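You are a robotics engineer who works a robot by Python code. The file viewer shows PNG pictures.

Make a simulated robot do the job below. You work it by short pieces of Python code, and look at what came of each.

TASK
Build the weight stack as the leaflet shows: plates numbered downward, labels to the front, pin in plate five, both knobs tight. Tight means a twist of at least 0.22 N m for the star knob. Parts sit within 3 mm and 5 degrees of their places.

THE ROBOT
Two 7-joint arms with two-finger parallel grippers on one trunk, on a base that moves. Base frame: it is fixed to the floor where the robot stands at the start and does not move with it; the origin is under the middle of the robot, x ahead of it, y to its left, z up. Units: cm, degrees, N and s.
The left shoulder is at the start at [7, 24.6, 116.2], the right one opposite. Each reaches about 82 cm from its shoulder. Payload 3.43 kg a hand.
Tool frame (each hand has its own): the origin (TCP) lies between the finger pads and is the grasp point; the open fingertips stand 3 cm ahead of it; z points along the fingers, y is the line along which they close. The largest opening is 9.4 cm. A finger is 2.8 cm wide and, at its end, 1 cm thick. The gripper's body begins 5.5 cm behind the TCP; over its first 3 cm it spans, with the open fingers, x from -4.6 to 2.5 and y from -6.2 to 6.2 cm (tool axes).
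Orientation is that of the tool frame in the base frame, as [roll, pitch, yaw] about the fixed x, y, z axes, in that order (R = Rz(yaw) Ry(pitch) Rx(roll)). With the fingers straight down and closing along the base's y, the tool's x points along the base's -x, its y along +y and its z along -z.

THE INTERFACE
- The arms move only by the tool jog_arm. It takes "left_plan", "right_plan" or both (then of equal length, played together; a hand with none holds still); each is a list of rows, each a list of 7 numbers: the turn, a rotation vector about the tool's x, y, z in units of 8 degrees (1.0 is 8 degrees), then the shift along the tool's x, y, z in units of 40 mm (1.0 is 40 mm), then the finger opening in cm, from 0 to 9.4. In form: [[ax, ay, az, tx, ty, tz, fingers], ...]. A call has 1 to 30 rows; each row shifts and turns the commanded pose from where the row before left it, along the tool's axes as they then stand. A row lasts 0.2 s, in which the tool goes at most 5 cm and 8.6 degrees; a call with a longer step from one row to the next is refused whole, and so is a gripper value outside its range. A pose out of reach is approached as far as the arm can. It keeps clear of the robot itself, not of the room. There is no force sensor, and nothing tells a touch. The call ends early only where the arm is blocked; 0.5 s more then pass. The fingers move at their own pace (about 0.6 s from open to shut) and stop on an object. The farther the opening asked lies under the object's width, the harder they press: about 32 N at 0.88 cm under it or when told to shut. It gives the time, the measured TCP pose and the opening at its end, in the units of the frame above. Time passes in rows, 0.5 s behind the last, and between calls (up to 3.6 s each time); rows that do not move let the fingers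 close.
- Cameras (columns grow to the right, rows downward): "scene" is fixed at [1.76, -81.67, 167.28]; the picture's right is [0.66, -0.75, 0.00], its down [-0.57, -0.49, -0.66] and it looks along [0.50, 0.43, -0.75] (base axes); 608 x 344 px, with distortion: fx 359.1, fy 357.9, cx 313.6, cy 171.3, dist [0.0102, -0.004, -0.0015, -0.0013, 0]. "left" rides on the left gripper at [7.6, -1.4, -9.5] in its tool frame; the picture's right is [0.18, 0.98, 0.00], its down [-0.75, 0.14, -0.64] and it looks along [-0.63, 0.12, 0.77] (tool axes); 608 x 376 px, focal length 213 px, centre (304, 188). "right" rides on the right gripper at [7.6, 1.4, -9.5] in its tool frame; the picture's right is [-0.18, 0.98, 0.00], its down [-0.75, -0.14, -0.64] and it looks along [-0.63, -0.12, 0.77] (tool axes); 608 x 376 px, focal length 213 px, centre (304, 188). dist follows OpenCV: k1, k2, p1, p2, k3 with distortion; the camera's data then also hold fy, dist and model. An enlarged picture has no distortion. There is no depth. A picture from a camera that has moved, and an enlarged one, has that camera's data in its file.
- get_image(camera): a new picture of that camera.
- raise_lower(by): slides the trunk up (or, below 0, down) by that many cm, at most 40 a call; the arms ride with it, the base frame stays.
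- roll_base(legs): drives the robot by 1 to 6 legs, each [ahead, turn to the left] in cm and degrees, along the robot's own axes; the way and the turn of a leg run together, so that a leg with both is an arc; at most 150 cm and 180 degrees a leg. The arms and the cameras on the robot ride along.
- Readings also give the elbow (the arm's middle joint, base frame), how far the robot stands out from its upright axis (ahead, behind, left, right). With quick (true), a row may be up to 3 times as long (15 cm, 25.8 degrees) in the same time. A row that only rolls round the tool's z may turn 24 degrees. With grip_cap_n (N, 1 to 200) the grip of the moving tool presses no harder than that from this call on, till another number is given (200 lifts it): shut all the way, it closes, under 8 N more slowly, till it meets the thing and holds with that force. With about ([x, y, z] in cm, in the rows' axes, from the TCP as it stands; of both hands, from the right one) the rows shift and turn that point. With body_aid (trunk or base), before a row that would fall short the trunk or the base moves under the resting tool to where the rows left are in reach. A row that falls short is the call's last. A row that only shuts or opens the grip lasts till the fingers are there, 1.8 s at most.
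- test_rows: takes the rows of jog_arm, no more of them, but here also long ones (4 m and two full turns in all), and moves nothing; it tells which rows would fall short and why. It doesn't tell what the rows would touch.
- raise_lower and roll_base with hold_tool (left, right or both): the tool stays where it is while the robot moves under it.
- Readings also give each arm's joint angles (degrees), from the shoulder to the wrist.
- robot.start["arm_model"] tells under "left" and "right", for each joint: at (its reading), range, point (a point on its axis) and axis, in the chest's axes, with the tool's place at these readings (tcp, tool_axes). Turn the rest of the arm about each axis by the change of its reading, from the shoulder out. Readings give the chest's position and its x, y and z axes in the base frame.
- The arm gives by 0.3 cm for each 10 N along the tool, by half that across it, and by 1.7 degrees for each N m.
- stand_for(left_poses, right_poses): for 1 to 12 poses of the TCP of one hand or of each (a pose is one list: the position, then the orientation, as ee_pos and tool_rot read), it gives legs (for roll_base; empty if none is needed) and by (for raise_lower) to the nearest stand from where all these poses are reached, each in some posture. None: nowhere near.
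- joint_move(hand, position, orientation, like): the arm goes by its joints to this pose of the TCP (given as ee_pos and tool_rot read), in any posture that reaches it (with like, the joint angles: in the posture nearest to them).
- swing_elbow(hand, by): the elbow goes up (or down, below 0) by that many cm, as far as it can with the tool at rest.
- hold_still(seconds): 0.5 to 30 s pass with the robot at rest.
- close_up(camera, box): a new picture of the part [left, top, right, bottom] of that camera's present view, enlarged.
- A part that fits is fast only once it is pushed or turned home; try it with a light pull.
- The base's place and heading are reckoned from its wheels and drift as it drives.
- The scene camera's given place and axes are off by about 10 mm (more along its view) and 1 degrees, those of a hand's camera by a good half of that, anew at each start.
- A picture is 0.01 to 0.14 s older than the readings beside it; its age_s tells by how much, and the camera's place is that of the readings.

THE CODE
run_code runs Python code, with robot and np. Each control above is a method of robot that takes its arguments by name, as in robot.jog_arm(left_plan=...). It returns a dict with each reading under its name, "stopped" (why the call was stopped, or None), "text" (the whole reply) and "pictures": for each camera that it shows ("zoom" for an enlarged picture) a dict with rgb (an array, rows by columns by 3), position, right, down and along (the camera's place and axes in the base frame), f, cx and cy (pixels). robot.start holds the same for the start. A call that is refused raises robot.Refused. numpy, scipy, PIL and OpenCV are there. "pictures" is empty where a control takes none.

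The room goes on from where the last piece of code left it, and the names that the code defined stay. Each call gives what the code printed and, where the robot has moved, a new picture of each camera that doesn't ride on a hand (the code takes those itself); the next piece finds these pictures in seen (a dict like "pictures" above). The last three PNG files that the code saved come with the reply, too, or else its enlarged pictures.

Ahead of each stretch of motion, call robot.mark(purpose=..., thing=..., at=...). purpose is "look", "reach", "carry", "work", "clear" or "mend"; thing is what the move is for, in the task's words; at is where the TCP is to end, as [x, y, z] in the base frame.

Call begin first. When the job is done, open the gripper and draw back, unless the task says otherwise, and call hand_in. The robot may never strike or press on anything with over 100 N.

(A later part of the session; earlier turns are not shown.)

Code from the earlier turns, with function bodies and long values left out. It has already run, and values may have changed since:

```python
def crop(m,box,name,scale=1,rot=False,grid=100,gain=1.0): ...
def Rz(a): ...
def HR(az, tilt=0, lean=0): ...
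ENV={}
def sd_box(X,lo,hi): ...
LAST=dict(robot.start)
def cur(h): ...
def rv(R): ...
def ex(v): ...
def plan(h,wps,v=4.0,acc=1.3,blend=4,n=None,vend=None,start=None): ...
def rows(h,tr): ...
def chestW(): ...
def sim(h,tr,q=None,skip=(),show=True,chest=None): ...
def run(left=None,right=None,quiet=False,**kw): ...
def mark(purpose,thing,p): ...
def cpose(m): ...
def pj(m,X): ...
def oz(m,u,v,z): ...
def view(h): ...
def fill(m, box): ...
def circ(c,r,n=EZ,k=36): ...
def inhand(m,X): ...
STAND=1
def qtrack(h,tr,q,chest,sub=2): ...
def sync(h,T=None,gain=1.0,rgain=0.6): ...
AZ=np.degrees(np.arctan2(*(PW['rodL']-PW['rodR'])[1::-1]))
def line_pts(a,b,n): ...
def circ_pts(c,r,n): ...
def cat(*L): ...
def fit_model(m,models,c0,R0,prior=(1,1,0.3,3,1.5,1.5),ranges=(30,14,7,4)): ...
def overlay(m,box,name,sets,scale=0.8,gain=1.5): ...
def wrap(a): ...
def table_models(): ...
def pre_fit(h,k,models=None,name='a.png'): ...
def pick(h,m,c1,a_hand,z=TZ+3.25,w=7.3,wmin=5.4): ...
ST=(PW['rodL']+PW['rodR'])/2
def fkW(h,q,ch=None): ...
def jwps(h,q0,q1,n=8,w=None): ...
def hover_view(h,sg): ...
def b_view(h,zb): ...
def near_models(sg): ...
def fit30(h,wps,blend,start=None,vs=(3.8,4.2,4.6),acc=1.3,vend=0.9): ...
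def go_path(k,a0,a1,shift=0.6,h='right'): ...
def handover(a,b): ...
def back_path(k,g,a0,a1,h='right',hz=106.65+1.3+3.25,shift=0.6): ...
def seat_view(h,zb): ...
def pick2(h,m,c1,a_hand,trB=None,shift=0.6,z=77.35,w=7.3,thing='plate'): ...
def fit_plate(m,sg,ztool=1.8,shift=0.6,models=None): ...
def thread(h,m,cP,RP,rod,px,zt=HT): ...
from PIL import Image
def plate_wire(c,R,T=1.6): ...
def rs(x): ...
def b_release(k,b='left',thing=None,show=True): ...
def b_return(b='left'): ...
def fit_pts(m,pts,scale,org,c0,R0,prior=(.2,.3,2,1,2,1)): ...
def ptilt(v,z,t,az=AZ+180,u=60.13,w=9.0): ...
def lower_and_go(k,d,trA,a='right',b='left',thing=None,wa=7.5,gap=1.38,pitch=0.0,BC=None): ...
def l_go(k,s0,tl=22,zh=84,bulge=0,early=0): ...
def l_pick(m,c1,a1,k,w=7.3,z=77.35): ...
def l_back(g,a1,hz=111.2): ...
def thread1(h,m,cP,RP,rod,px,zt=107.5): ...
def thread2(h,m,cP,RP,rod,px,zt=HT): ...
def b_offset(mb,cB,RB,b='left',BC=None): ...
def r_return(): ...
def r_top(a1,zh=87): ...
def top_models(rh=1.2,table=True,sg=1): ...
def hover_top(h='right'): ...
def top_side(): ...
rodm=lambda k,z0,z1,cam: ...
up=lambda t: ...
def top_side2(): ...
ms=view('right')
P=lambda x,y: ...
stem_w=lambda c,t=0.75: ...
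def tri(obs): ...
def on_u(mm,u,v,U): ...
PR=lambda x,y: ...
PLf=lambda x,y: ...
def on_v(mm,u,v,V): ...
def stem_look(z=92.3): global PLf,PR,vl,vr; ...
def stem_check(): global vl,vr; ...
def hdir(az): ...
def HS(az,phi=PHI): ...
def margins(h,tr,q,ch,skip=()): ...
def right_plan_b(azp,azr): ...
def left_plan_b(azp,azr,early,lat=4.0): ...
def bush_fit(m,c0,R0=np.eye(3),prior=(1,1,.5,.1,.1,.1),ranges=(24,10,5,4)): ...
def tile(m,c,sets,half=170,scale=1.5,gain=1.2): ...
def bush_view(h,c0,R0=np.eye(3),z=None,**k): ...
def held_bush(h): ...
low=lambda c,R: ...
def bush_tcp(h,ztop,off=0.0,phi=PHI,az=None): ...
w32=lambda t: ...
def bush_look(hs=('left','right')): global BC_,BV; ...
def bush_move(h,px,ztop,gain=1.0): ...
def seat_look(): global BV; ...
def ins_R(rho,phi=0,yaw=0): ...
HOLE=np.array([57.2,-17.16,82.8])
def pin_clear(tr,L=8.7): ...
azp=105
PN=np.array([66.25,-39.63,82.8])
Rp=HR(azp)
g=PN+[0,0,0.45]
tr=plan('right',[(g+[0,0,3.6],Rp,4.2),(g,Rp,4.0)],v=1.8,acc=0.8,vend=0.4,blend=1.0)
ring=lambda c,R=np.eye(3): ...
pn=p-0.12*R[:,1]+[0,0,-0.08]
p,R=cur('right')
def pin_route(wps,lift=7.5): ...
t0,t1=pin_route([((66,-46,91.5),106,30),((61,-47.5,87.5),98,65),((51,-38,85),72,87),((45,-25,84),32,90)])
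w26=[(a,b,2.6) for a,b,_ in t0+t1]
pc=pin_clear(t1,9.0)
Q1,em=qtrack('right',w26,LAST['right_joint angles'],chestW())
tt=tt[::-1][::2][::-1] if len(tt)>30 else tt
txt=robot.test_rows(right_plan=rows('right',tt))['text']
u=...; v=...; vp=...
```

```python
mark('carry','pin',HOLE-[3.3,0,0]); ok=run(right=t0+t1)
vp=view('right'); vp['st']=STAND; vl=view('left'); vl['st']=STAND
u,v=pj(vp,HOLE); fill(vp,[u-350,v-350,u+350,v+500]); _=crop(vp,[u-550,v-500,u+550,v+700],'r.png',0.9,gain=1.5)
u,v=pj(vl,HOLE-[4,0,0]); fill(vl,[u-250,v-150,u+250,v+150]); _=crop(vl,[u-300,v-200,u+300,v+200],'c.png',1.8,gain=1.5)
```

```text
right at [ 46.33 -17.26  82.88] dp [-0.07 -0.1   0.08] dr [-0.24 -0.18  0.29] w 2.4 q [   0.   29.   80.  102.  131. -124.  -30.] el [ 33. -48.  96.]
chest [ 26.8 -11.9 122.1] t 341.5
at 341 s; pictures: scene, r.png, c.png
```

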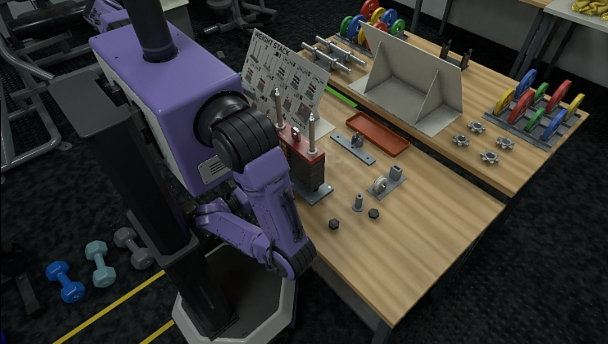

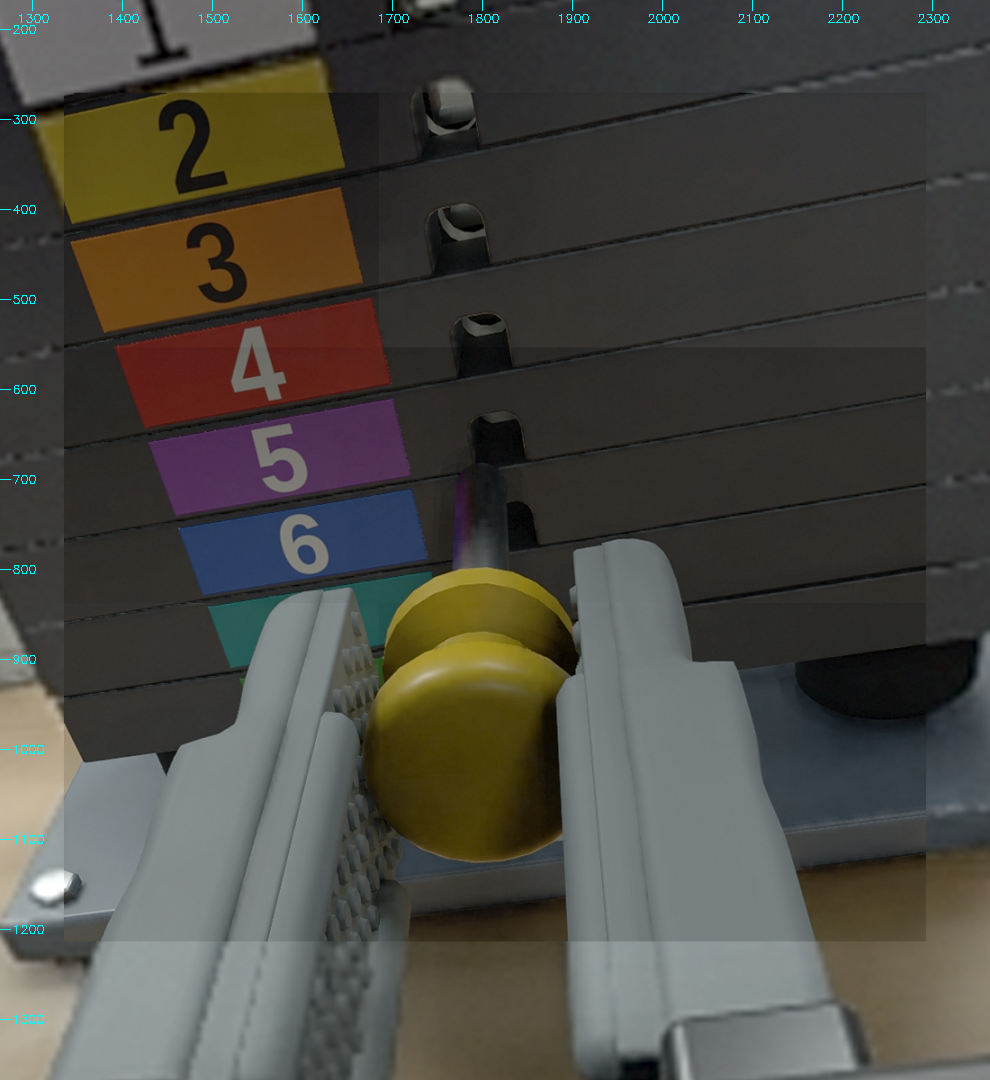

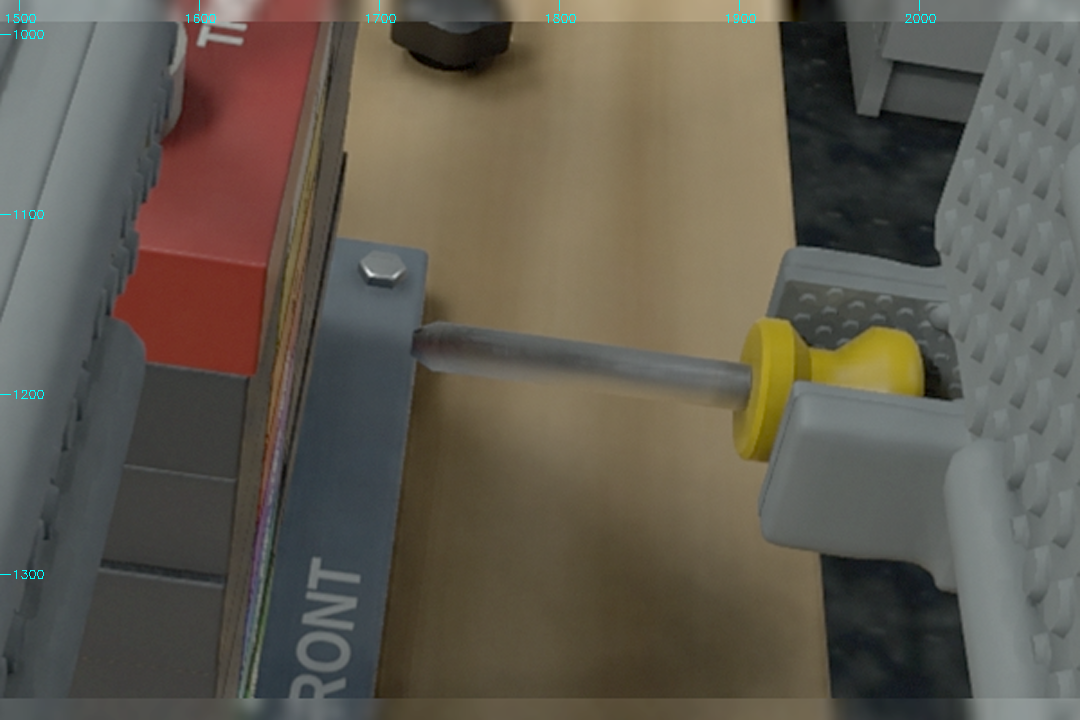

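```python
_=crop(vp,[1700,580,1930,860],'r.png',4,gain=2.6,grid=0)
u,v=pj(vl,HOLE-[4,0,0]); x0,y0=int(u-300),int(v-200); PLf=lambda x,y:(x0+x/1.8,y0+y/1.8)
for V in (-17.2,): print('left: tip',on_v(vl,*PLf(413,343),V),'chamfer',on_v(vl,*PLf(440,347),V),'flange',on_v(vl,*PLf(743,386),V),'head end',on_v(vl,*PLf(922,408),V))
print('top plate corner',on_v(vl,*PLf(265,265),-7.16),on_v(vl,*PLf(257,376),-7.16),on_v(vl,*PLf(235,479),-7.16),on_v(vl,*PLf(222,578),-7.16))
print(vp['T'][0],vp['T'][1][:,2],cpose(vp)[0],cpose(vl)[0])
```

```text
left: tip [ 55.333 -17.2    82.758] chamfer [ 54.885 -17.2    82.757] flange [ 49.821 -17.2    82.873] head end [ 46.788 -17.2    82.965]
top plate corner [57.122 -7.16  92.029] [57.084 -7.16  90.475] [57.208 -7.16  88.888] [57.243 -7.16  87.264]
[ 46.404 -17.261  82.948] [1.    0.008 0.006] [ 37.066 -18.926  89.991] [ 55.715  11.812 107.336]
at 341 s; pictures: r.png
```

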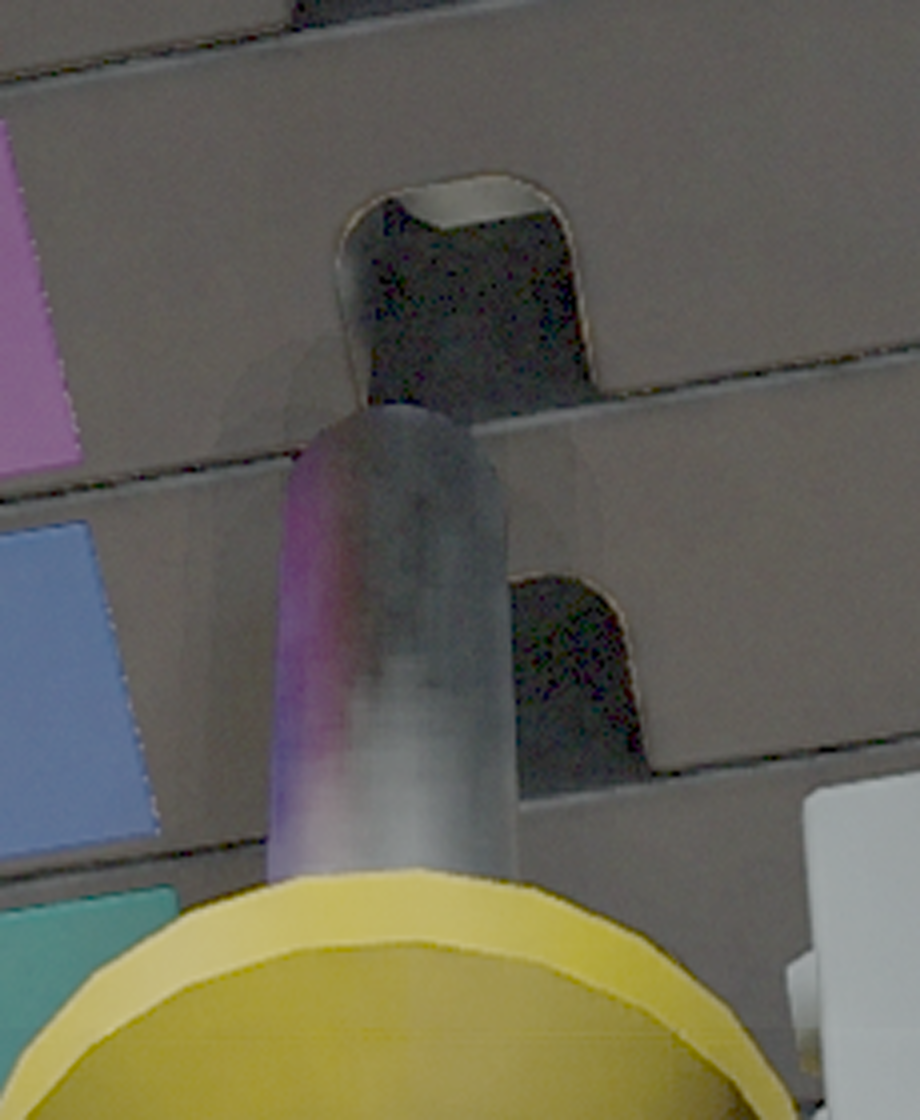

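```python
P4=lambda x,y:(1700+x/4,580+y/4)
for nm,xy in [('gL',(348,310)),('gR',(581,290)),('gTop',(455,178)),('gBotR',(596,393)),('gBot',(482,418))]: print(nm,on_u(vp,*P4(*xy),57.2))
for nm,xy,U in [('tipTop',(390,404),55.33),('chL',(284,505),54.88),('chR',(506,505),54.88),('baseL',(268,875),50.9),('baseR',(518,875),50.9),('flTop',(400,870),49.82)]: print(nm,on_u(vp,*P4(*xy),U))
# stem holes seen in the grooves of plates 2,3
Pr=lambda x,y:(int(pj(vp,HOLE)[0]-550)+x/0.9,int(pj(vp,HOLE)[1]-500)+y/0.9)
print('stem hole2 bottom',on_u(vp,*Pr(450,124),59.7),'hole3 bottom',on_u(vp,*Pr(462,231),59.7))
```

```text
gL [ 57.2   -16.769  83.026]
gR [ 57.2   -17.683  82.949]
gTop [ 57.2   -17.274  83.455]
gBotR [ 57.2   -17.675  82.539]
gBot [ 57.2   -17.212  82.516]
tipTop [ 55.33  -17.054  83.316]
chL [ 54.88  -16.66   83.187]
chR [ 54.88  -17.439  83.055]
baseL [ 50.9   -16.901  83.639]
baseR [ 50.9   -17.616  83.518]
flTop [ 49.82 -17.41  84.09]
stem hole2 bottom [ 59.7   -17.174  87.4  ] hole3 bottom [ 59.7   -17.058  85.804]
at 341 s; pictures: none, as the robot has not moved
```

```python
tipW=np.array([55.38,-17.025,83.05]); flW=np.array([49.87,-17.315,82.92]); LT=inhand(vp,tipW); LF=inhand(vp,flW); print(LT,LF)
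sync('right',vp['T'],1,1); p,R=cur('right'); ax=(tipW-flW)/np.linalg.norm(tipW-flW); want=hdir(AZ-90); w=np.degrees(np.cross(ax,want)); print(w); Rn=ex(w*0.9)@R
pn=np.array([56.9,-17.2,83.0])-Rn@LT
ok=run(right=plan('right',[(pn,Rn)],v=0.9,acc=0.45))
def pin_look():
    global vp,vl
    vp=view('right'); vl=view('left'); p,R=vp['T']; t,f=p+R@LT,p+R@LF; a=(t-f)/np.linalg.norm(t-f); print('tip',t,'flange',f)
    u,v=np.round(pj(vp,np.array([57.2,-17.2,83]))); fill(vp,[u-120,v-140,u+120,v+140]); im=crop(vp,[u-100,v-120,u+100,v+120],'r.png',3,gain=2.6,grid=0)
    global PQ; PQ=lambda x,y:(u-100+x/3,v-120+y/3)
    u2,v2=np.round(pj(vl,HOLE-[3,0,0])); fill(vl,[u2-200,v2-120,u2+200,v2+120]); im2=crop(vl,[u2-150,v2-120,u2+150,v2+120],'r.png',3,gain=1.8,grid=0)
    global PQ2; PQ2=lambda x,y:(u2-150+(x-600)/3,v2-120+y/3)
    Image.fromarray(np.hstack([im,im2])).save('r.png')
pin_look()
```

```text
[ 0.053 -0.167  8.978] [-0.048  0.08   3.466]
[-0.006  1.35  -2.743]
right at [ 47.98 -16.85  83.15] dp [0.06 0.2  0.06] dr [ 0.1   0.06 -0.32] w 2.4 q [   0.   28.   82.  102.  133. -123.  -32.] el [ 33. -47.  95.]
chest [ 26.8 -11.9 122.1] t 342.8
tip [ 57.009 -17.095  83.053] flange [ 51.49  -17.118  83.036]
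at 343 s; pictures: scene, r.png
```

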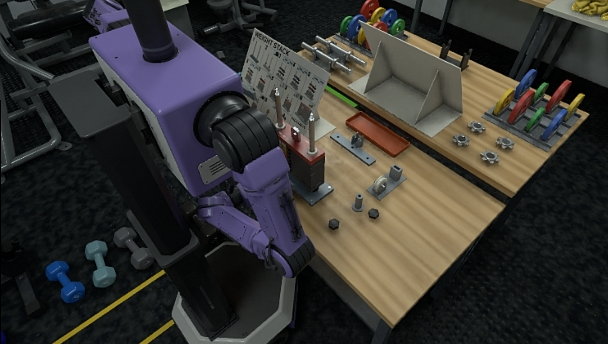

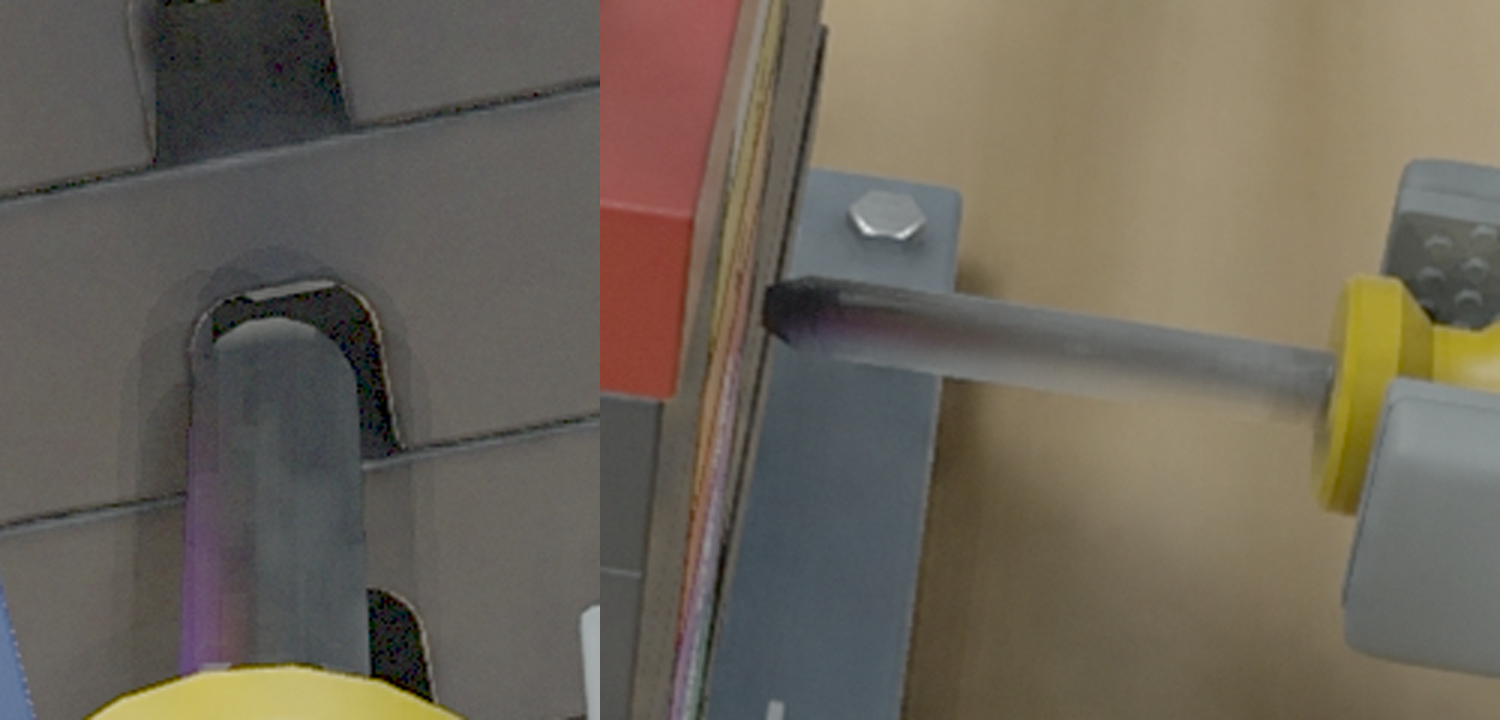

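```python
for nm,xy,U in [('gL',(195,400),57.2),('gR',(388,375),57.2),('gTop',(290,281),57.2),('gBot',(380,455),57.2),('tip',(272,317),57.0),('chL',(190,400),56.55),('chR',(358,400),56.55)]: print(nm,on_u(vp,*PQ(*xy),U))
g=(on_u(vp,*PQ(195,400),57.2)+on_u(vp,*PQ(388,375),57.2))/2; c=(on_u(vp,*PQ(190,400),56.55)+on_u(vp,*PQ(358,400),56.55))/2
gz=(on_u(vp,*PQ(290,281),57.2)[2]+on_u(vp,*PQ(380,455),57.2)[2])/2; tz=on_u(vp,*PQ(272,317),57.0)[2]-0.24
d=np.array([0,g[1]-c[1],gz-tz]); print('offset',d)
if np.abs(d).max()<0.2:
    p,R=cur('right'); dd=d*0.8; mark('work','pin',p+5.6*want)
    tr=plan('right',[(p+dd+0.3*want,),(p+dd+3.6*want,)],v=0.6,acc=0.3,blend=0.2); ok=run(right=tr,grip_cap_n=20); pin_look()
```

```text
gL [ 57.2   -16.661  82.896]
gR [ 57.2   -17.618  82.842]
gTop [ 57.2  -17.23  83.39]
gBot [ 57.2   -17.51   82.447]
tip [ 57.    -17.122  83.31 ]
chL [ 56.55  -16.689  83.164]
chR [ 56.55  -17.474  83.014]
offset [ 0.    -0.058 -0.152]
right at [ 51.65 -16.95  82.89] dp [ 0.13  0.13 -0.08] dr [ 0.09  0.06 -0.32] w 2.44 q [   4.   28.   84.  102.  135. -119.  -34.] el [ 35. -48.  95.]
chest [ 26.8 -11.9 122.1] t 344.8
tip [ 60.658 -17.213  82.824] flange [ 55.139 -17.232  82.805]
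at 345 s; pictures: scene, r.png
```

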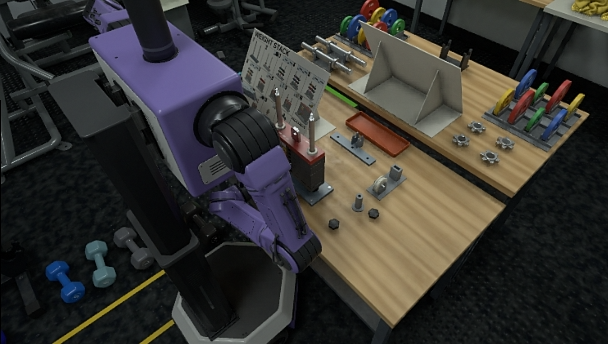

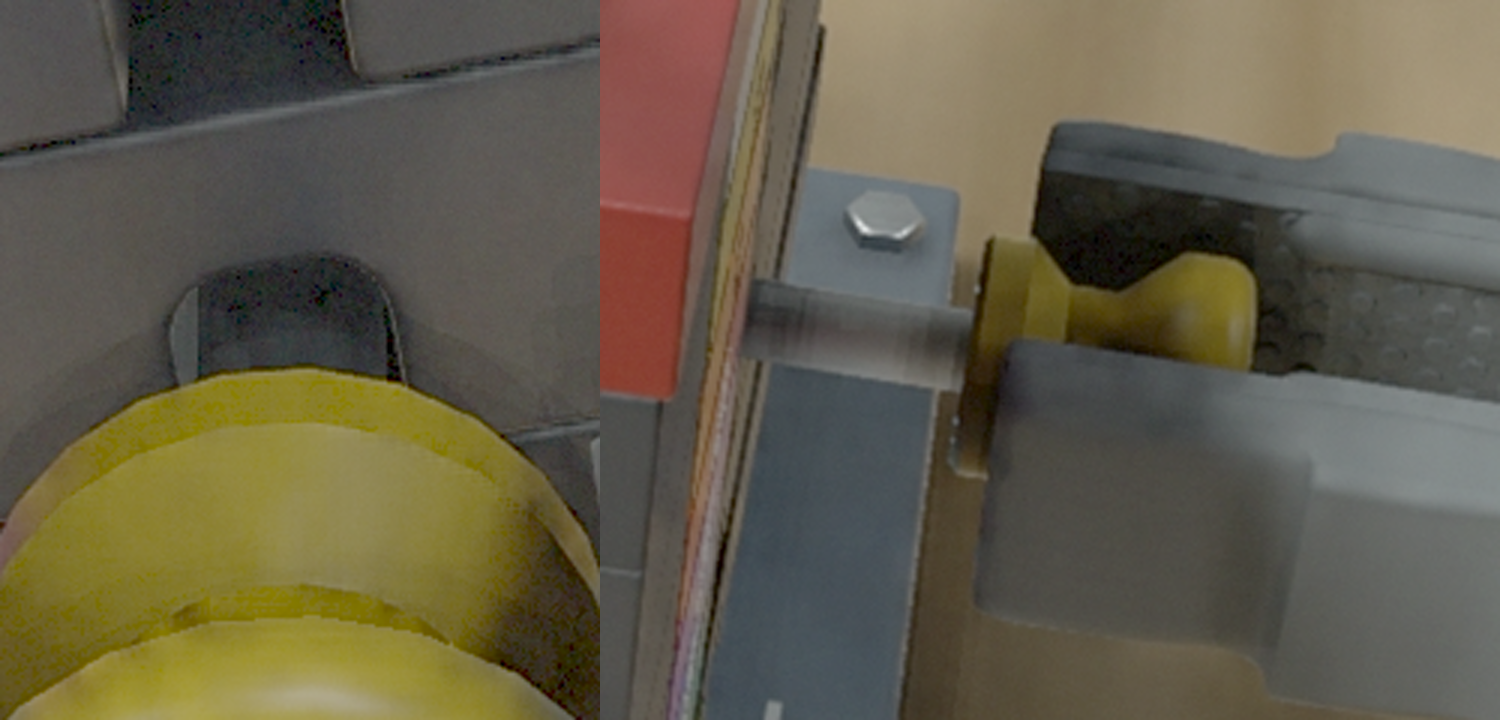

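```python
p,R=cur('right'); tr=plan('right',[(p+2.5*want,)],v=0.7,acc=0.35,vend=0.25); ok=run(right=tr); pin_look()
```

```text
right at [ 53.78 -16.91  82.82] dp [-0.25  0.16 -0.15] dr [ 0.03  0.25 -0.22] w 2.44 q [   7.   28.   84.  102.  137. -118.  -34.] el [ 37. -48.  95.]
chest [ 26.6 -11.9 122.3] t 346.4
tip [ 62.745 -17.196  82.8  ] flange [ 57.226 -17.217  82.781]
at 346 s; pictures: scene, r.png
```

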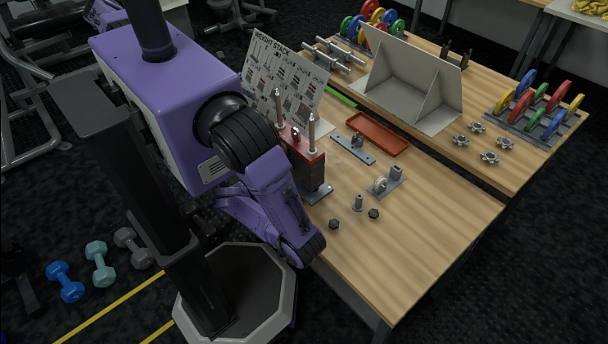

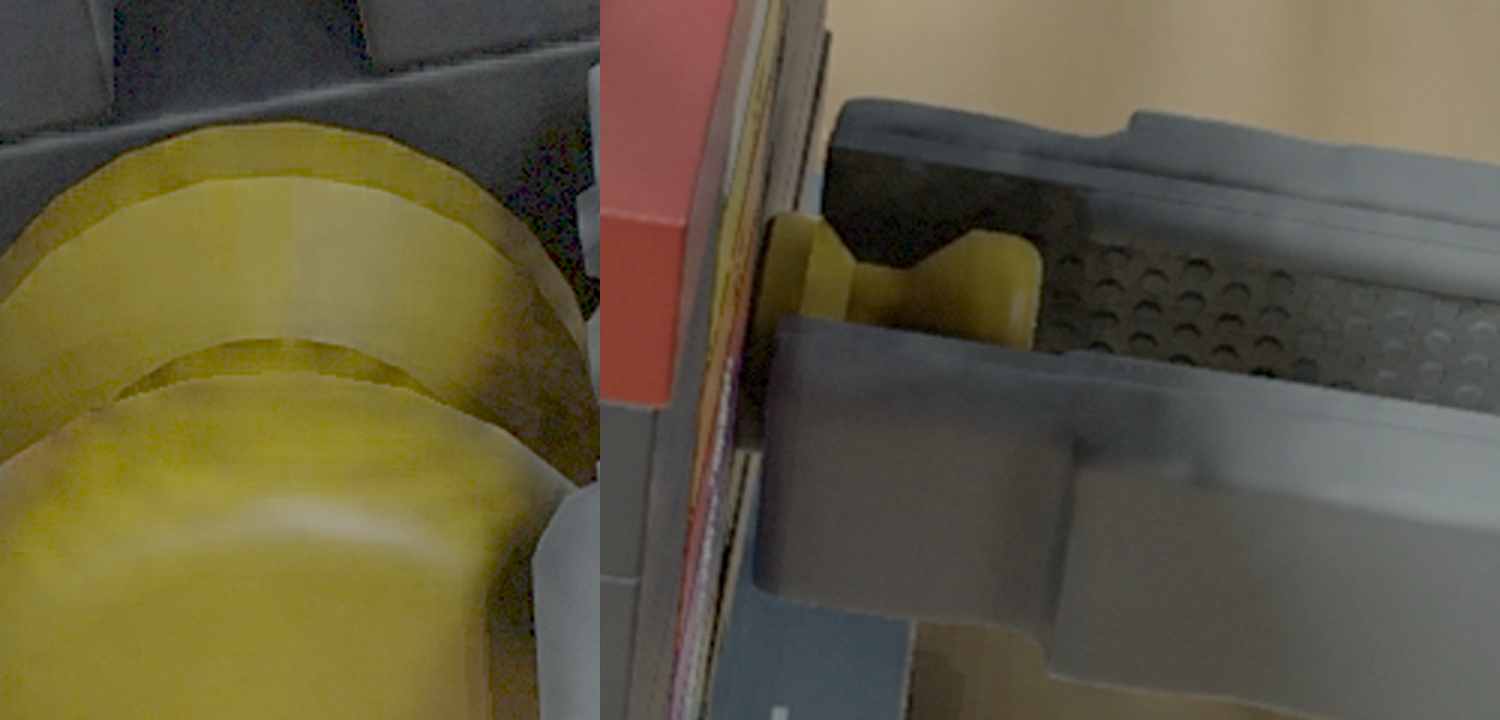

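```python
ENV['pin']=(np.array([[u_,-17.2,82.8] for u_ in (55.3,56.4)]),1.3)
P75=lambda x,y:(1100+x/0.75,300+y/0.75)
for nm,xy,z in [('fork -v bottom front',(612,612),75.1),('fork -v bottom back',(540,612),74.3),('prong a',(556,682),79),('prong b',(599,676),79),('prong c',(566,725),79),('prong d',(609,720),79),('cbM',(634,634),75.1)]: print(nm,oz(ms,*P75(*xy),z))
p,R=cur('right'); BK=np.array([86.0,-20.05,79]); Rc=HR(AZ+90)
t0=[(p-0.25*want,R,0),(p-0.3*want,R,4.2)]
wp=[(p-4.2*want+[0,0,.1],R,4.5),(np.array([47,-26,84]),HR(32,90),5),(np.array([53,-38,86]),HR(72,87),5),(np.array([65,-43,89.5]),HR(108,60),5),(np.array([79,-33,92]),HR(148,22),5.5),(BK+[0,0,8],Rc,5.5)]
t1=plan('right',wp,start=t0[-1],v=4.2,acc=1.3,vend=0.7,blend=3)
q=margins('right',t1,LAST['right_joint angles'],chestW())
t2=plan('right',[(BK+[0,0,0.4],),(BK+[0,0,10],),(np.array([80,-20,108]),),(np.array([66,-17.5,114]),),(np.array([62.5,-17.15,113]),),(np.array([62.5,-17.15,110]),)],start=t1[-1],v=4,blend=1)
q=margins('right',t2,q,chestW())
```

```text
fork -v bottom front [ 84.298 -21.644  75.1  ]
fork -v bottom back [ 87.639 -21.628  74.3  ]
prong a [ 86.902 -21.061  79.   ]
prong b [ 85.049 -21.101  79.   ]
prong c [ 86.866 -18.635  79.   ]
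prong d [ 84.96  -18.634  79.   ]
cbM [ 83.464 -20.281  75.1  ]
right rows 33 err 0.01 lim 27 q [ 94.   7.  49.  59. -44. -69.  61.] el [ 63. -38. 122.] [(0.8, 'pin', 'fing', 0), (1.19, 'stack', 'fing', 0), (4.99, 'rodL', 'fing', 0), (5.03, 'knobs', 'body', 9)]
   margins [68. 31. 63. 27. 27. 43. 92.] err 0.00
right rows 18 err 0.01 lim 21 q [139.  25.  58. 123. -32. -76.  97.] el [ 53. -47. 142.] [(2.91, 'rodR', 'fing', 17), (2.94, 'rodL', 'fing', 17), (6.84, 'leaf', 'body', 6), (6.86, 'leaf', 'body2', 5)]
   margins [ 29.  27.  87.  21. 116.  79.  75.] err 0.01
at 346 s; pictures: none, as the robot has not moved
```

```python
mark('clear','pin',wp[0][0]); ok=run(right=t0,grip_cap_n=200,quiet=True)
mark('reach','crossbar',BK+[0,0,0.4]); ok=ok and run(right=t1)
vc=view('right'); vc['st']=STAND; u,v=pj(vc,np.array([84.5,-20,76])); fill(vc,[u-750,v-250,u+750,v+350]); _=crop(vc,[u-800,v-350,u+800,v+450],'r.png',0.95,gain=1.4); print(u,v)
vl=view('left'); u,v=pj(vl,HOLE-[1,0,0]); fill(vl,[u-100,v-100,u+100,v+100]); _=crop(vl,[u-150,v-120,u+150,v+120],'c.png',2.5,gain=1.8,grid=0)
```

```text
right at [ 86.28 -20.    86.75] dp [ 0.28  0.05 -0.25] dr [ 0.1   0.1  -0.31] w 5.46 q [ 93.   8.  51.  59. -45. -70.  62.] el [ 63. -38. 122.]
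chest [ 26.8 -11.9 122. ] t 355.0
1794.7222646827558 546.1739121769037
at 355 s; pictures: scene, r.png, c.png
```

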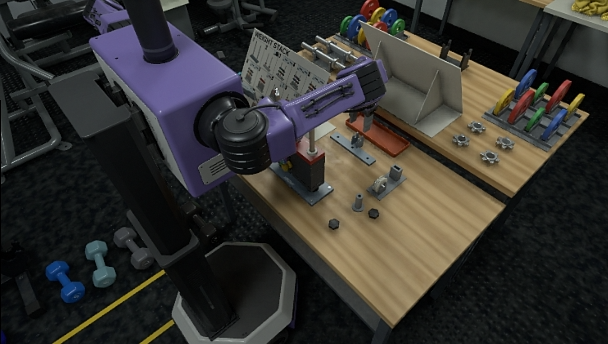

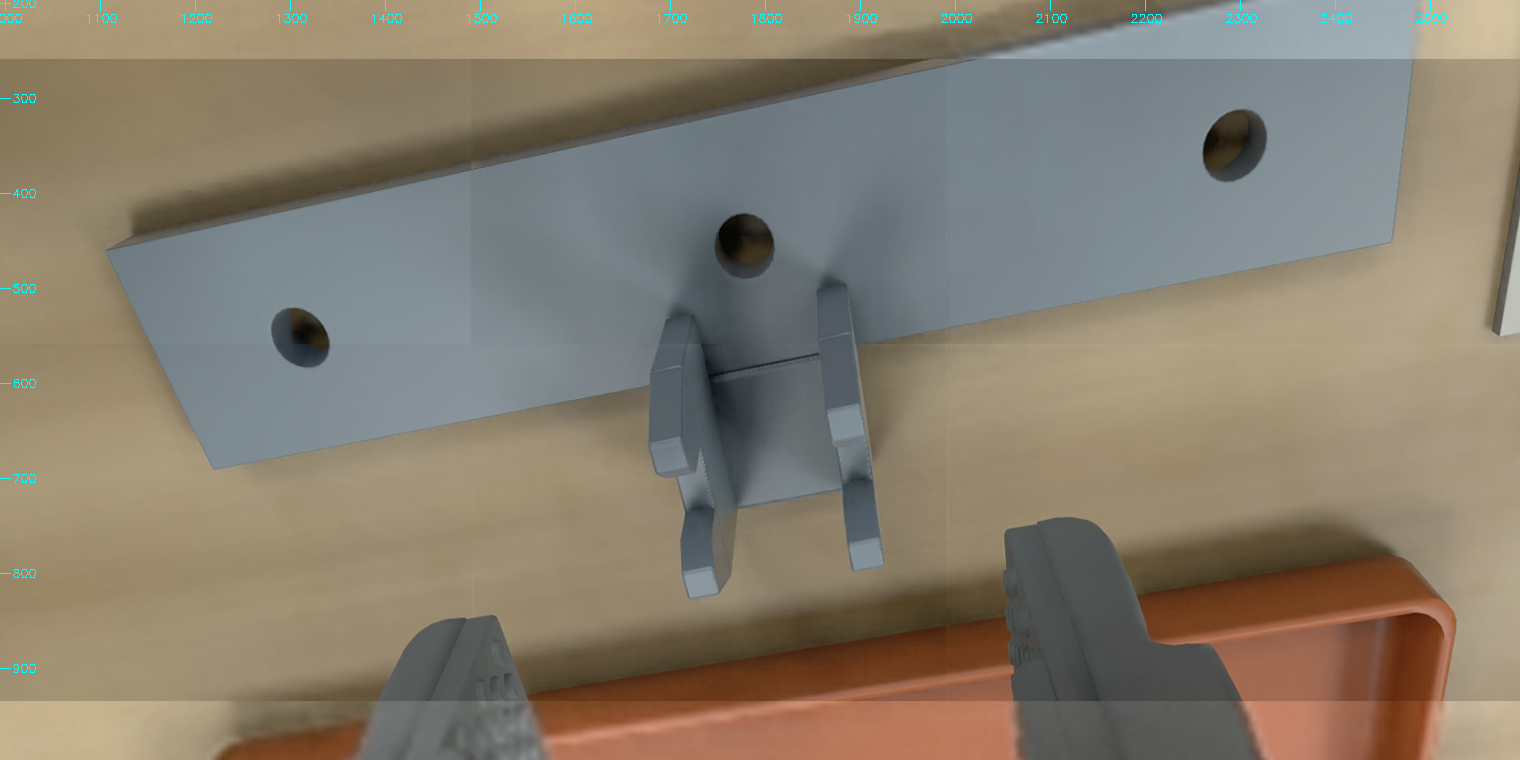

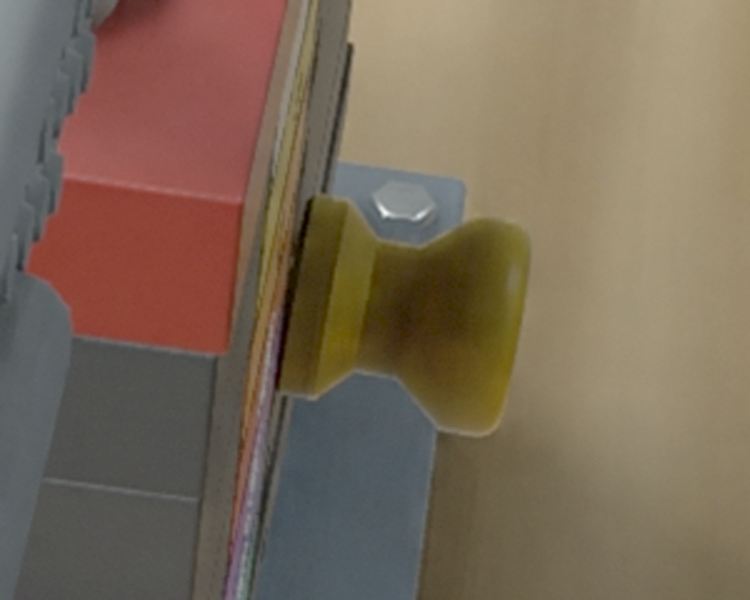

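```python
PC=lambda x,y:(994+x/0.95,196+y/0.95)
for z in (74.9,75.1):
    print(z,[oz(vc,*PC(*p_),z).round(2) for p_ in [(300,337),(745,246),(1235,145),(107,251),(214,469),(1393,242)]], 'dia',np.linalg.norm(oz(vc,*PC(715,250),z)-oz(vc,*PC(775,242),z)))
for nm,a,b in [('prong -v front',(845,420),(599,676)),('prong -v back',(866,553),(556,682)),('prong +v front',(668,456),(609,720)),('prong +v back',(701,583),(566,725))]:
    print(nm,tri([(vc,*PC(*a)),(ms,*P75(*b))]))
for nm,xy,z in [('fork bottom +v',(680,316),75.05),('fork bottom -v',(832,286),75.05),('outer +v',(650,445),79),('outer -v',(860,403),79)]: print(nm,oz(vc,*PC(*xy),z))
```

```text
74.9 [array([ 83.53, -27.6 ,  74.9 ]), array([ 83.48, -20.08,  74.9 ]), array([ 83.43, -12.57,  74.9 ]), array([ 81.77, -30.07,  74.9 ]), array([ 85.34, -30.06,  74.9 ]), array([ 85.21, -10.07,  74.9 ])] dia 0.9560920383157465
75.1 [array([ 83.48, -27.51,  75.1 ]), array([ 83.44, -20.07,  75.1 ]), array([ 83.39, -12.63,  75.1 ]), array([ 81.75, -29.96,  75.1 ]), array([ 85.28, -29.95,  75.1 ]), array([ 85.15, -10.15,  75.1 ])] dia 0.9470578842538172
prong -v front (array([ 85.576, -18.987,  76.457]), [0.32, 0.32])
prong -v back (array([ 87.635, -19.012,  76.684]), [0.43, 0.43])
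prong +v front (array([ 84.486, -20.882,  81.52 ]), [0.27, 0.27])
prong +v back (array([ 86.236, -20.86 ,  81.442]), [0.29, 0.29])
fork bottom +v [ 84.274 -21.314  75.05 ]
fork bottom -v [ 84.263 -18.82   75.05 ]
outer +v [ 84.89  -21.582  79.   ]
outer -v [ 84.833 -18.595  79.   ]
at 355 s; pictures: none, as the robot has not moved
```

```python
def bar_model():
    return cat(line_pts((-9.7,1.8,0),(9.7,1.8,0),0) if False else line_pts((-9.7,-1.8,0),(-2.5,-1.8,0),10),line_pts((2.5,-1.8,0),(9.7,-1.8,0),10),line_pts((-10,-1.6,0),(-10,1.6,0),8),line_pts((10,-1.6,0),(10,0.8,0),6),*[circ_pts((s_,0,0),0.475,20) for s_ in (-7.5,0,7.5)])
cC,RC=fit_model(vc,[bar_model()],np.array([83.47,-20.08,74.95]),Rz(90.38),prior=(.3,.3,.3,1,.2,.2),ranges=(8,5,4)); azC=np.degrees(np.arctan2(RC[1,0],RC[0,0])); print(cC,azC)
sync('right',vc['T'],1,1); Rc=HR(azC+90); g=cC+RC@[0,-2.1,4.45]; print(g)
tr=plan('right',[(g+[0,0,3.2],Rc,5.0),(g,Rc,4.8)],v=1.9,acc=0.8,vend=0.4,blend=1.0)
mark('reach','crossbar',g); ok=run(right=tr)
vc=view('right'); u,v=pj(vc,cC); fill(vc,[u-850,max(v-250,0),u+900,v+400]); c2,R2=fit_model(vc,[bar_model()],cC,RC,prior=(.3,.3,.3,1,.3,.3),ranges=(24,10,5,4)); print('in hand',inhand(vc,c2),rv(R2@Rz(90)@np.diag([1,-1,-1.])@vc['T'][1].T))
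overlay(vc,[900,0,2800,1300],'r.png',[(bar_model()[0]@R2.T+c2,(255,0,0))],0.75)
```

```text
fit n=94 med=0.42 in=1.00 x [-0.007 -0.024 -0.044 -0.026  0.09   2.307]
[ 83.494 -20.087  74.906] 90.35543807339855
[ 85.771 -20.066  79.268]
right at [ 85.63 -20.12  79.21] dp [-0.14 -0.05 -0.06] dr [0.4 0.  0.1] w 4.79 q [ 82.   4.  50.  48. -49. -64.  57.] el [ 62. -36. 116.]
chest [ 26.7 -11.9 122.2] t 357.1
fit n=91 med=0.51 in=0.92 x [ 0.039  0.011  0.095 -0.037 -0.098 -0.575]
in hand [2.107 0.022 4.253] [-0.416  1.518 -0.308]
at 357 s; pictures: scene, r.png
```

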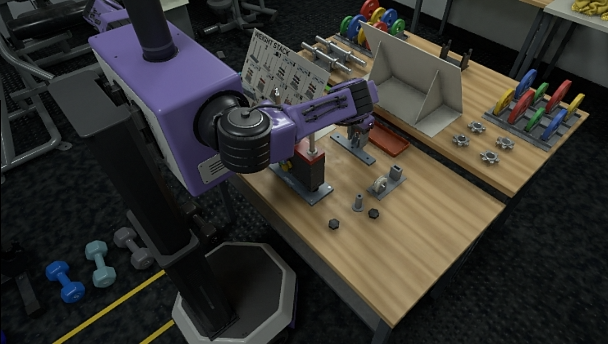

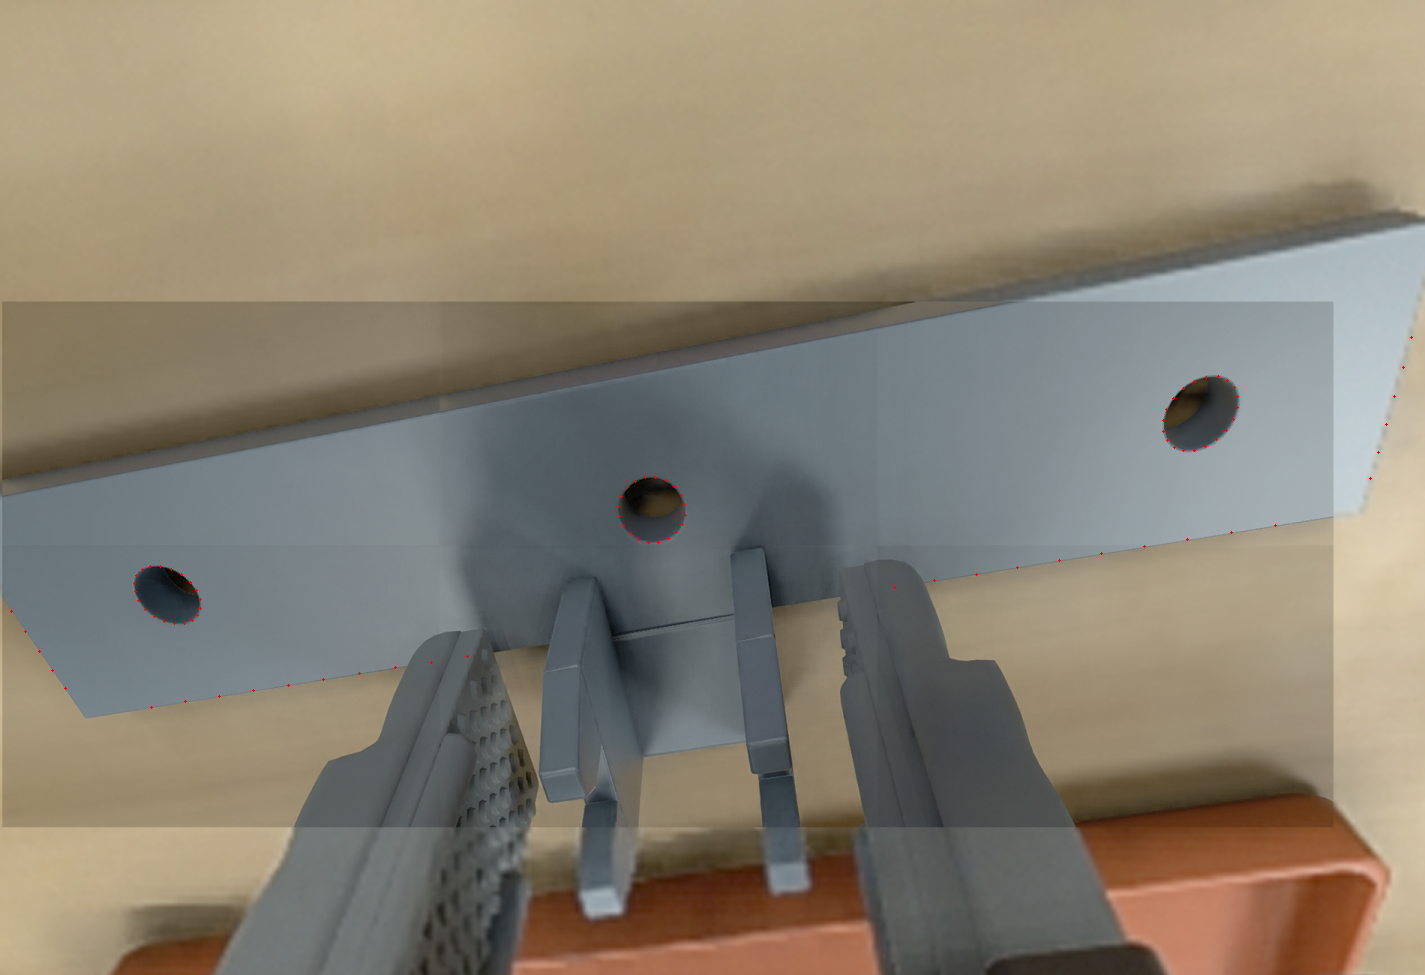

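```python
PD=lambda x,y:(900+x/0.75,y/0.75)
for nm,a,b in [('-v back',(602,902),(556,682)),('+v back',(790,877),(566,725)),('-v front',(561,786),(599,676)),('+v front',(769,757),(609,720))]:
    X,e=tri([(vc,*PD(*a)),(ms,*P75(*b))]); print(nm,X,e,inhand(vc,X))
# by symmetry: prong spacing seen from this one view
for z in (78.6,78.9,79.2): print(z,[oz(vc,*PD(*a),z).round(2) for a in [(602,902),(790,877),(561,786),(769,757)]])
print([oz(vc,*PD(*a),74.95).round(2) for a in [(581,578),(747,549)]])
```

```text
-v back [ 86.885 -21.274  79.323] [0.04, 0.04] [-1.262 -1.21  -0.089]
+v back [ 86.873 -18.797  79.274] [0.07, 0.07] [-1.278  1.266 -0.023]
-v front [ 85.022 -21.32   79.283] [0.0, 0.0] [ 0.601 -1.235 -0.043]
+v front [ 84.971 -18.829  79.282] [0.05, 0.05] [ 0.624  1.256 -0.024]
78.6 [array([ 87.58, -21.47,  78.6 ]), array([ 87.56, -18.77,  78.6 ]), array([ 85.49, -21.52,  78.6 ]), array([ 85.49, -18.82,  78.6 ])]
78.9 [array([ 87.31, -21.38,  78.9 ]), array([ 87.29, -18.77,  78.9 ]), array([ 85.29, -21.43,  78.9 ]), array([ 85.29, -18.82,  78.9 ])]
79.2 [array([ 87.04, -21.3 ,  79.2 ]), array([ 87.01, -18.76,  79.2 ]), array([ 85.08, -21.34,  79.2 ]), array([ 85.08, -18.81,  79.2 ])]
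[array([ 84.33, -21.31,  74.95]), array([ 84.3 , -18.79,  74.95])]
at 357 s; pictures: none, as the robot has not moved
```

```python
p,R=cur('right'); pn=p+[0,0,0.5]
ok=run(right=[(pn,R,3.9),(pn,R,0)])
if 2.7<LAST['right_width']<3.2:
    locC=inhand(vc,c2)+[0,0,0.5]; Rf=HR(AZ+90); hv=np.r_[ST[:2],106.65+0.85+0.6]-Rf@locC; print(hv)
    tr=plan('right',[(pn+[0,0,5],),(np.array([85,-21.5,96]),),(np.array([79,-21,109]),Rf),(np.array([69,-18.2,114.5]),),(hv+[0.5,0,1.6],),(hv,)],v=3.8,acc=1.1,vend=0.5,blend=2.5)
    margins('right',[(a,b,3) for a,b,_ in tr],LAST['right_joint angles'],chestW())
    wc={}
    for k,(p_,R_,_) in enumerate(tr):
        for n,(X,r) in ENV.items(): wc[n]=min(wc.get(n,(99,0)),(round(float(sd_box((X-p_)@R_-locC,[-4.2,-10,0],[1.8,10,0.9]).min()-r),2),k))
    print(wc)
```

```text
right at [ 85.79 -20.11  79.55] dp [ 0.02 -0.04 -0.22] dr [0.3 0.1 0.1] w 3.42 q [ 82.   4.  50.  49. -49. -65.  57.] el [ 62. -36. 117.]
chest [ 26.8 -11.8 122.4] t 357.9
at 358 s; pictures: scene
```

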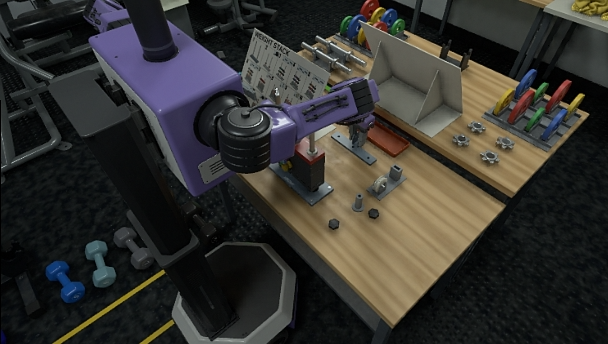

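```python
vc=view('right'); fill(vc,[1450,650,2200,1350]); _=crop(vc,[1350,600,2300,1400],'r.png',1.2,gain=1.6)
c2,R2=fit_model(vc,[bar_model()],c2,Rz(90.35),prior=(.3,.3,.3,1,.3,.05),ranges=(24,10,5,4)); print('in hand',inhand(vc,c2))
```

```text
fit n=93 med=0.80 in=0.81 x [-0.021 -0.332 -0.019  0.051  0.105 -0.004]
in hand [ 1.863 -0.015  4.532]
at 358 s; pictures: r.png
```

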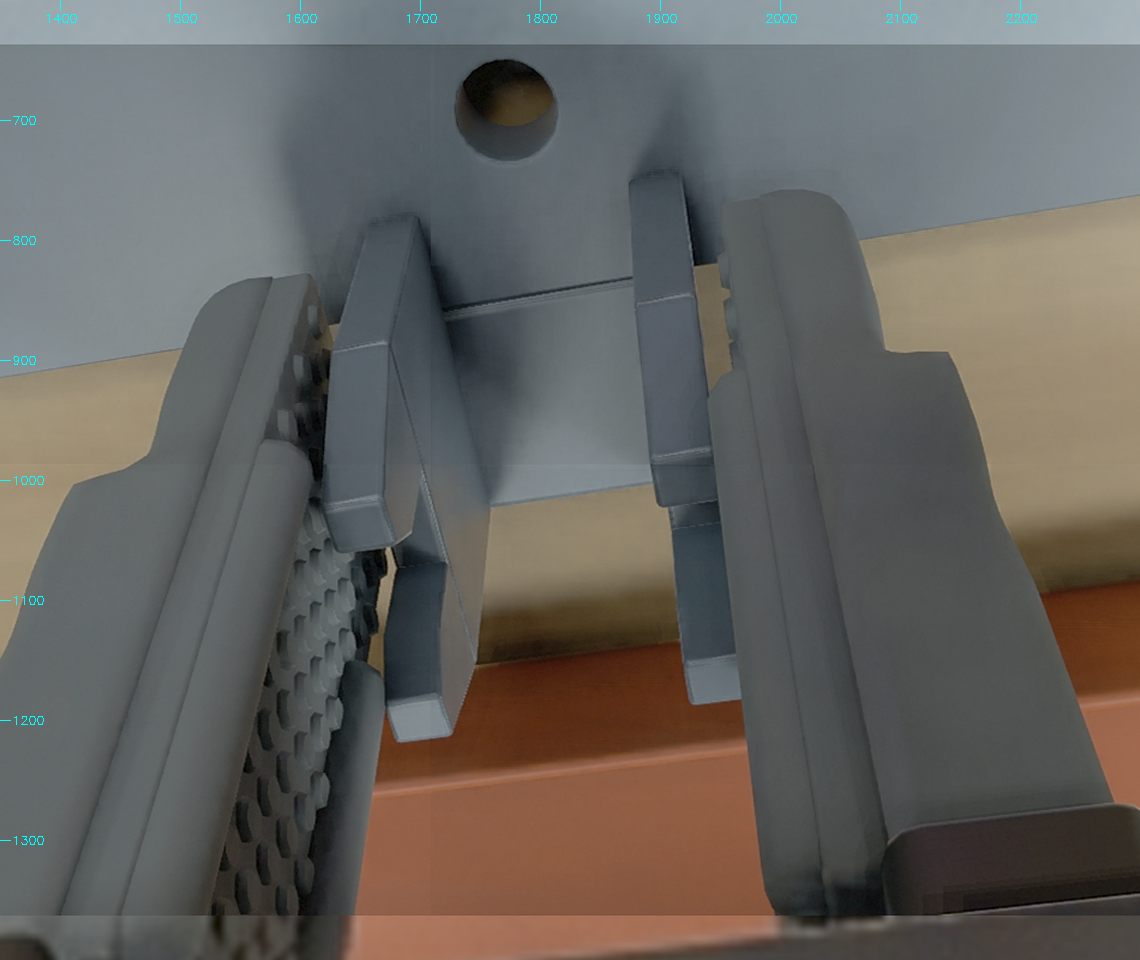

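```python
p,R=cur('right'); pn=p+[-0.1,0,0.6]; mark('mend','crossbar',pn)
ok=run(right=[(p,R,4.0),(pn,R,4.0),(pn,R,4.0),(pn,R,0)])
vc=view('right'); fill(vc,[950,450,2650,950])
def bar_fit(m,c0,R0,prior=(.3,.3,.3,1,.3,.3),ranges=(24,10,5,4)):
    md=cat(line_pts((-9.7,-1.78,0),(-3.5,-1.78,0),10),line_pts((3.5,-1.78,0),(9.7,-1.78,0),10),line_pts((-8,1.78,0),(6,1.78,0),0+2) if False else line_pts((-10,-1.6,0),(-10,1.0,0),6),*[circ_pts((s_,0,0),0.475,20) for s_ in (-7.5,0,7.5)])
    c,R=fit_model(m,[md],c0,R0,prior=prior,ranges=ranges); return c,R,md[0]@R.T+c
c2,R2,M=bar_fit(vc,np.array([83.5,-20.08,74.95]),Rz(90.35),prior=(.3,.3,.3,1,.3,.05)); locC=inhand(vc,c2); locR=vc['T'][1].T@R2; print('in hand',locC)
overlay(vc,[900,200,2800,1300],'r.png',[(M,(255,0,0))],0.75)
Rf=Rz(AZ)@locR.T; Rf=HR(AZ+90); hv=np.r_[ST[:2],106.65+0.85+0.6]-Rf@locC; print(hv)
tr=plan('right',[(pn+[0,0,5],),(np.array([85,-21.5,96]),),(np.array([79,-21,109]),Rf),(np.array([69,-18.2,115]),),(hv+[0.5,0,1.6],),(hv,)],v=3.8,acc=1.1,vend=0.5,blend=2.5)
margins('right',[(a,b,3) for a,b,_ in tr],LAST['right_joint angles'],chestW())
wc={}
for k,(p_,R_,_) in enumerate(tr):
    for n,(X,r) in ENV.items(): wc[n]=min(wc.get(n,(99,0)),(round(float(sd_box((X-p_)@R_-locC,[-4.2,-10,0],[1.8,10,0.9]).min()-r),2),k))
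print(wc)
```

```text
right at [ 85.7  -20.15  80.55] dp [ 0.03 -0.08  0.18] dr [0.3 0.1 0.1] w 3.01 q [ 84.   5.  50.  51. -48. -65.  58.] el [ 62. -37. 117.]
chest [ 26.8 -11.8 122.4] t 359.5
fit n=86 med=0.51 in=1.00 x [-0.046 -0.24   0.001  0.071 -0.021  0.002]
in hand [ 1.844 -0.006  5.494]
[ 61.947 -17.138 113.594]
right rows 19 err 0.00 lim 22 q [143.  27.  60. 122. -26. -81.  97.] el [ 51. -47. 143.] [(5.78, 'rodL', 'fing', 18), (5.79, 'rodR', 'fing', 18), (6.91, 'leaf', 'wrist', 0), (7.17, 'leaf', 'body2', 2)]
   margins [ 26.  28.  87.  22. 116.  77.  75.] err 0.01
{'rodR': (0.4, 18), 'rodL': (0.4, 18), 'leaf': (3.02, 8), 'stem': (7.71, 2), 'pin': (23.17, 18), 'pulley': (9.33, 2), 'gusset': (35.17, 0), 'stack': (10.9, 18), 'knobs': (19.24, 0), 'tube': (17.18, 2)}
at 360 s; pictures: scene, r.png
```

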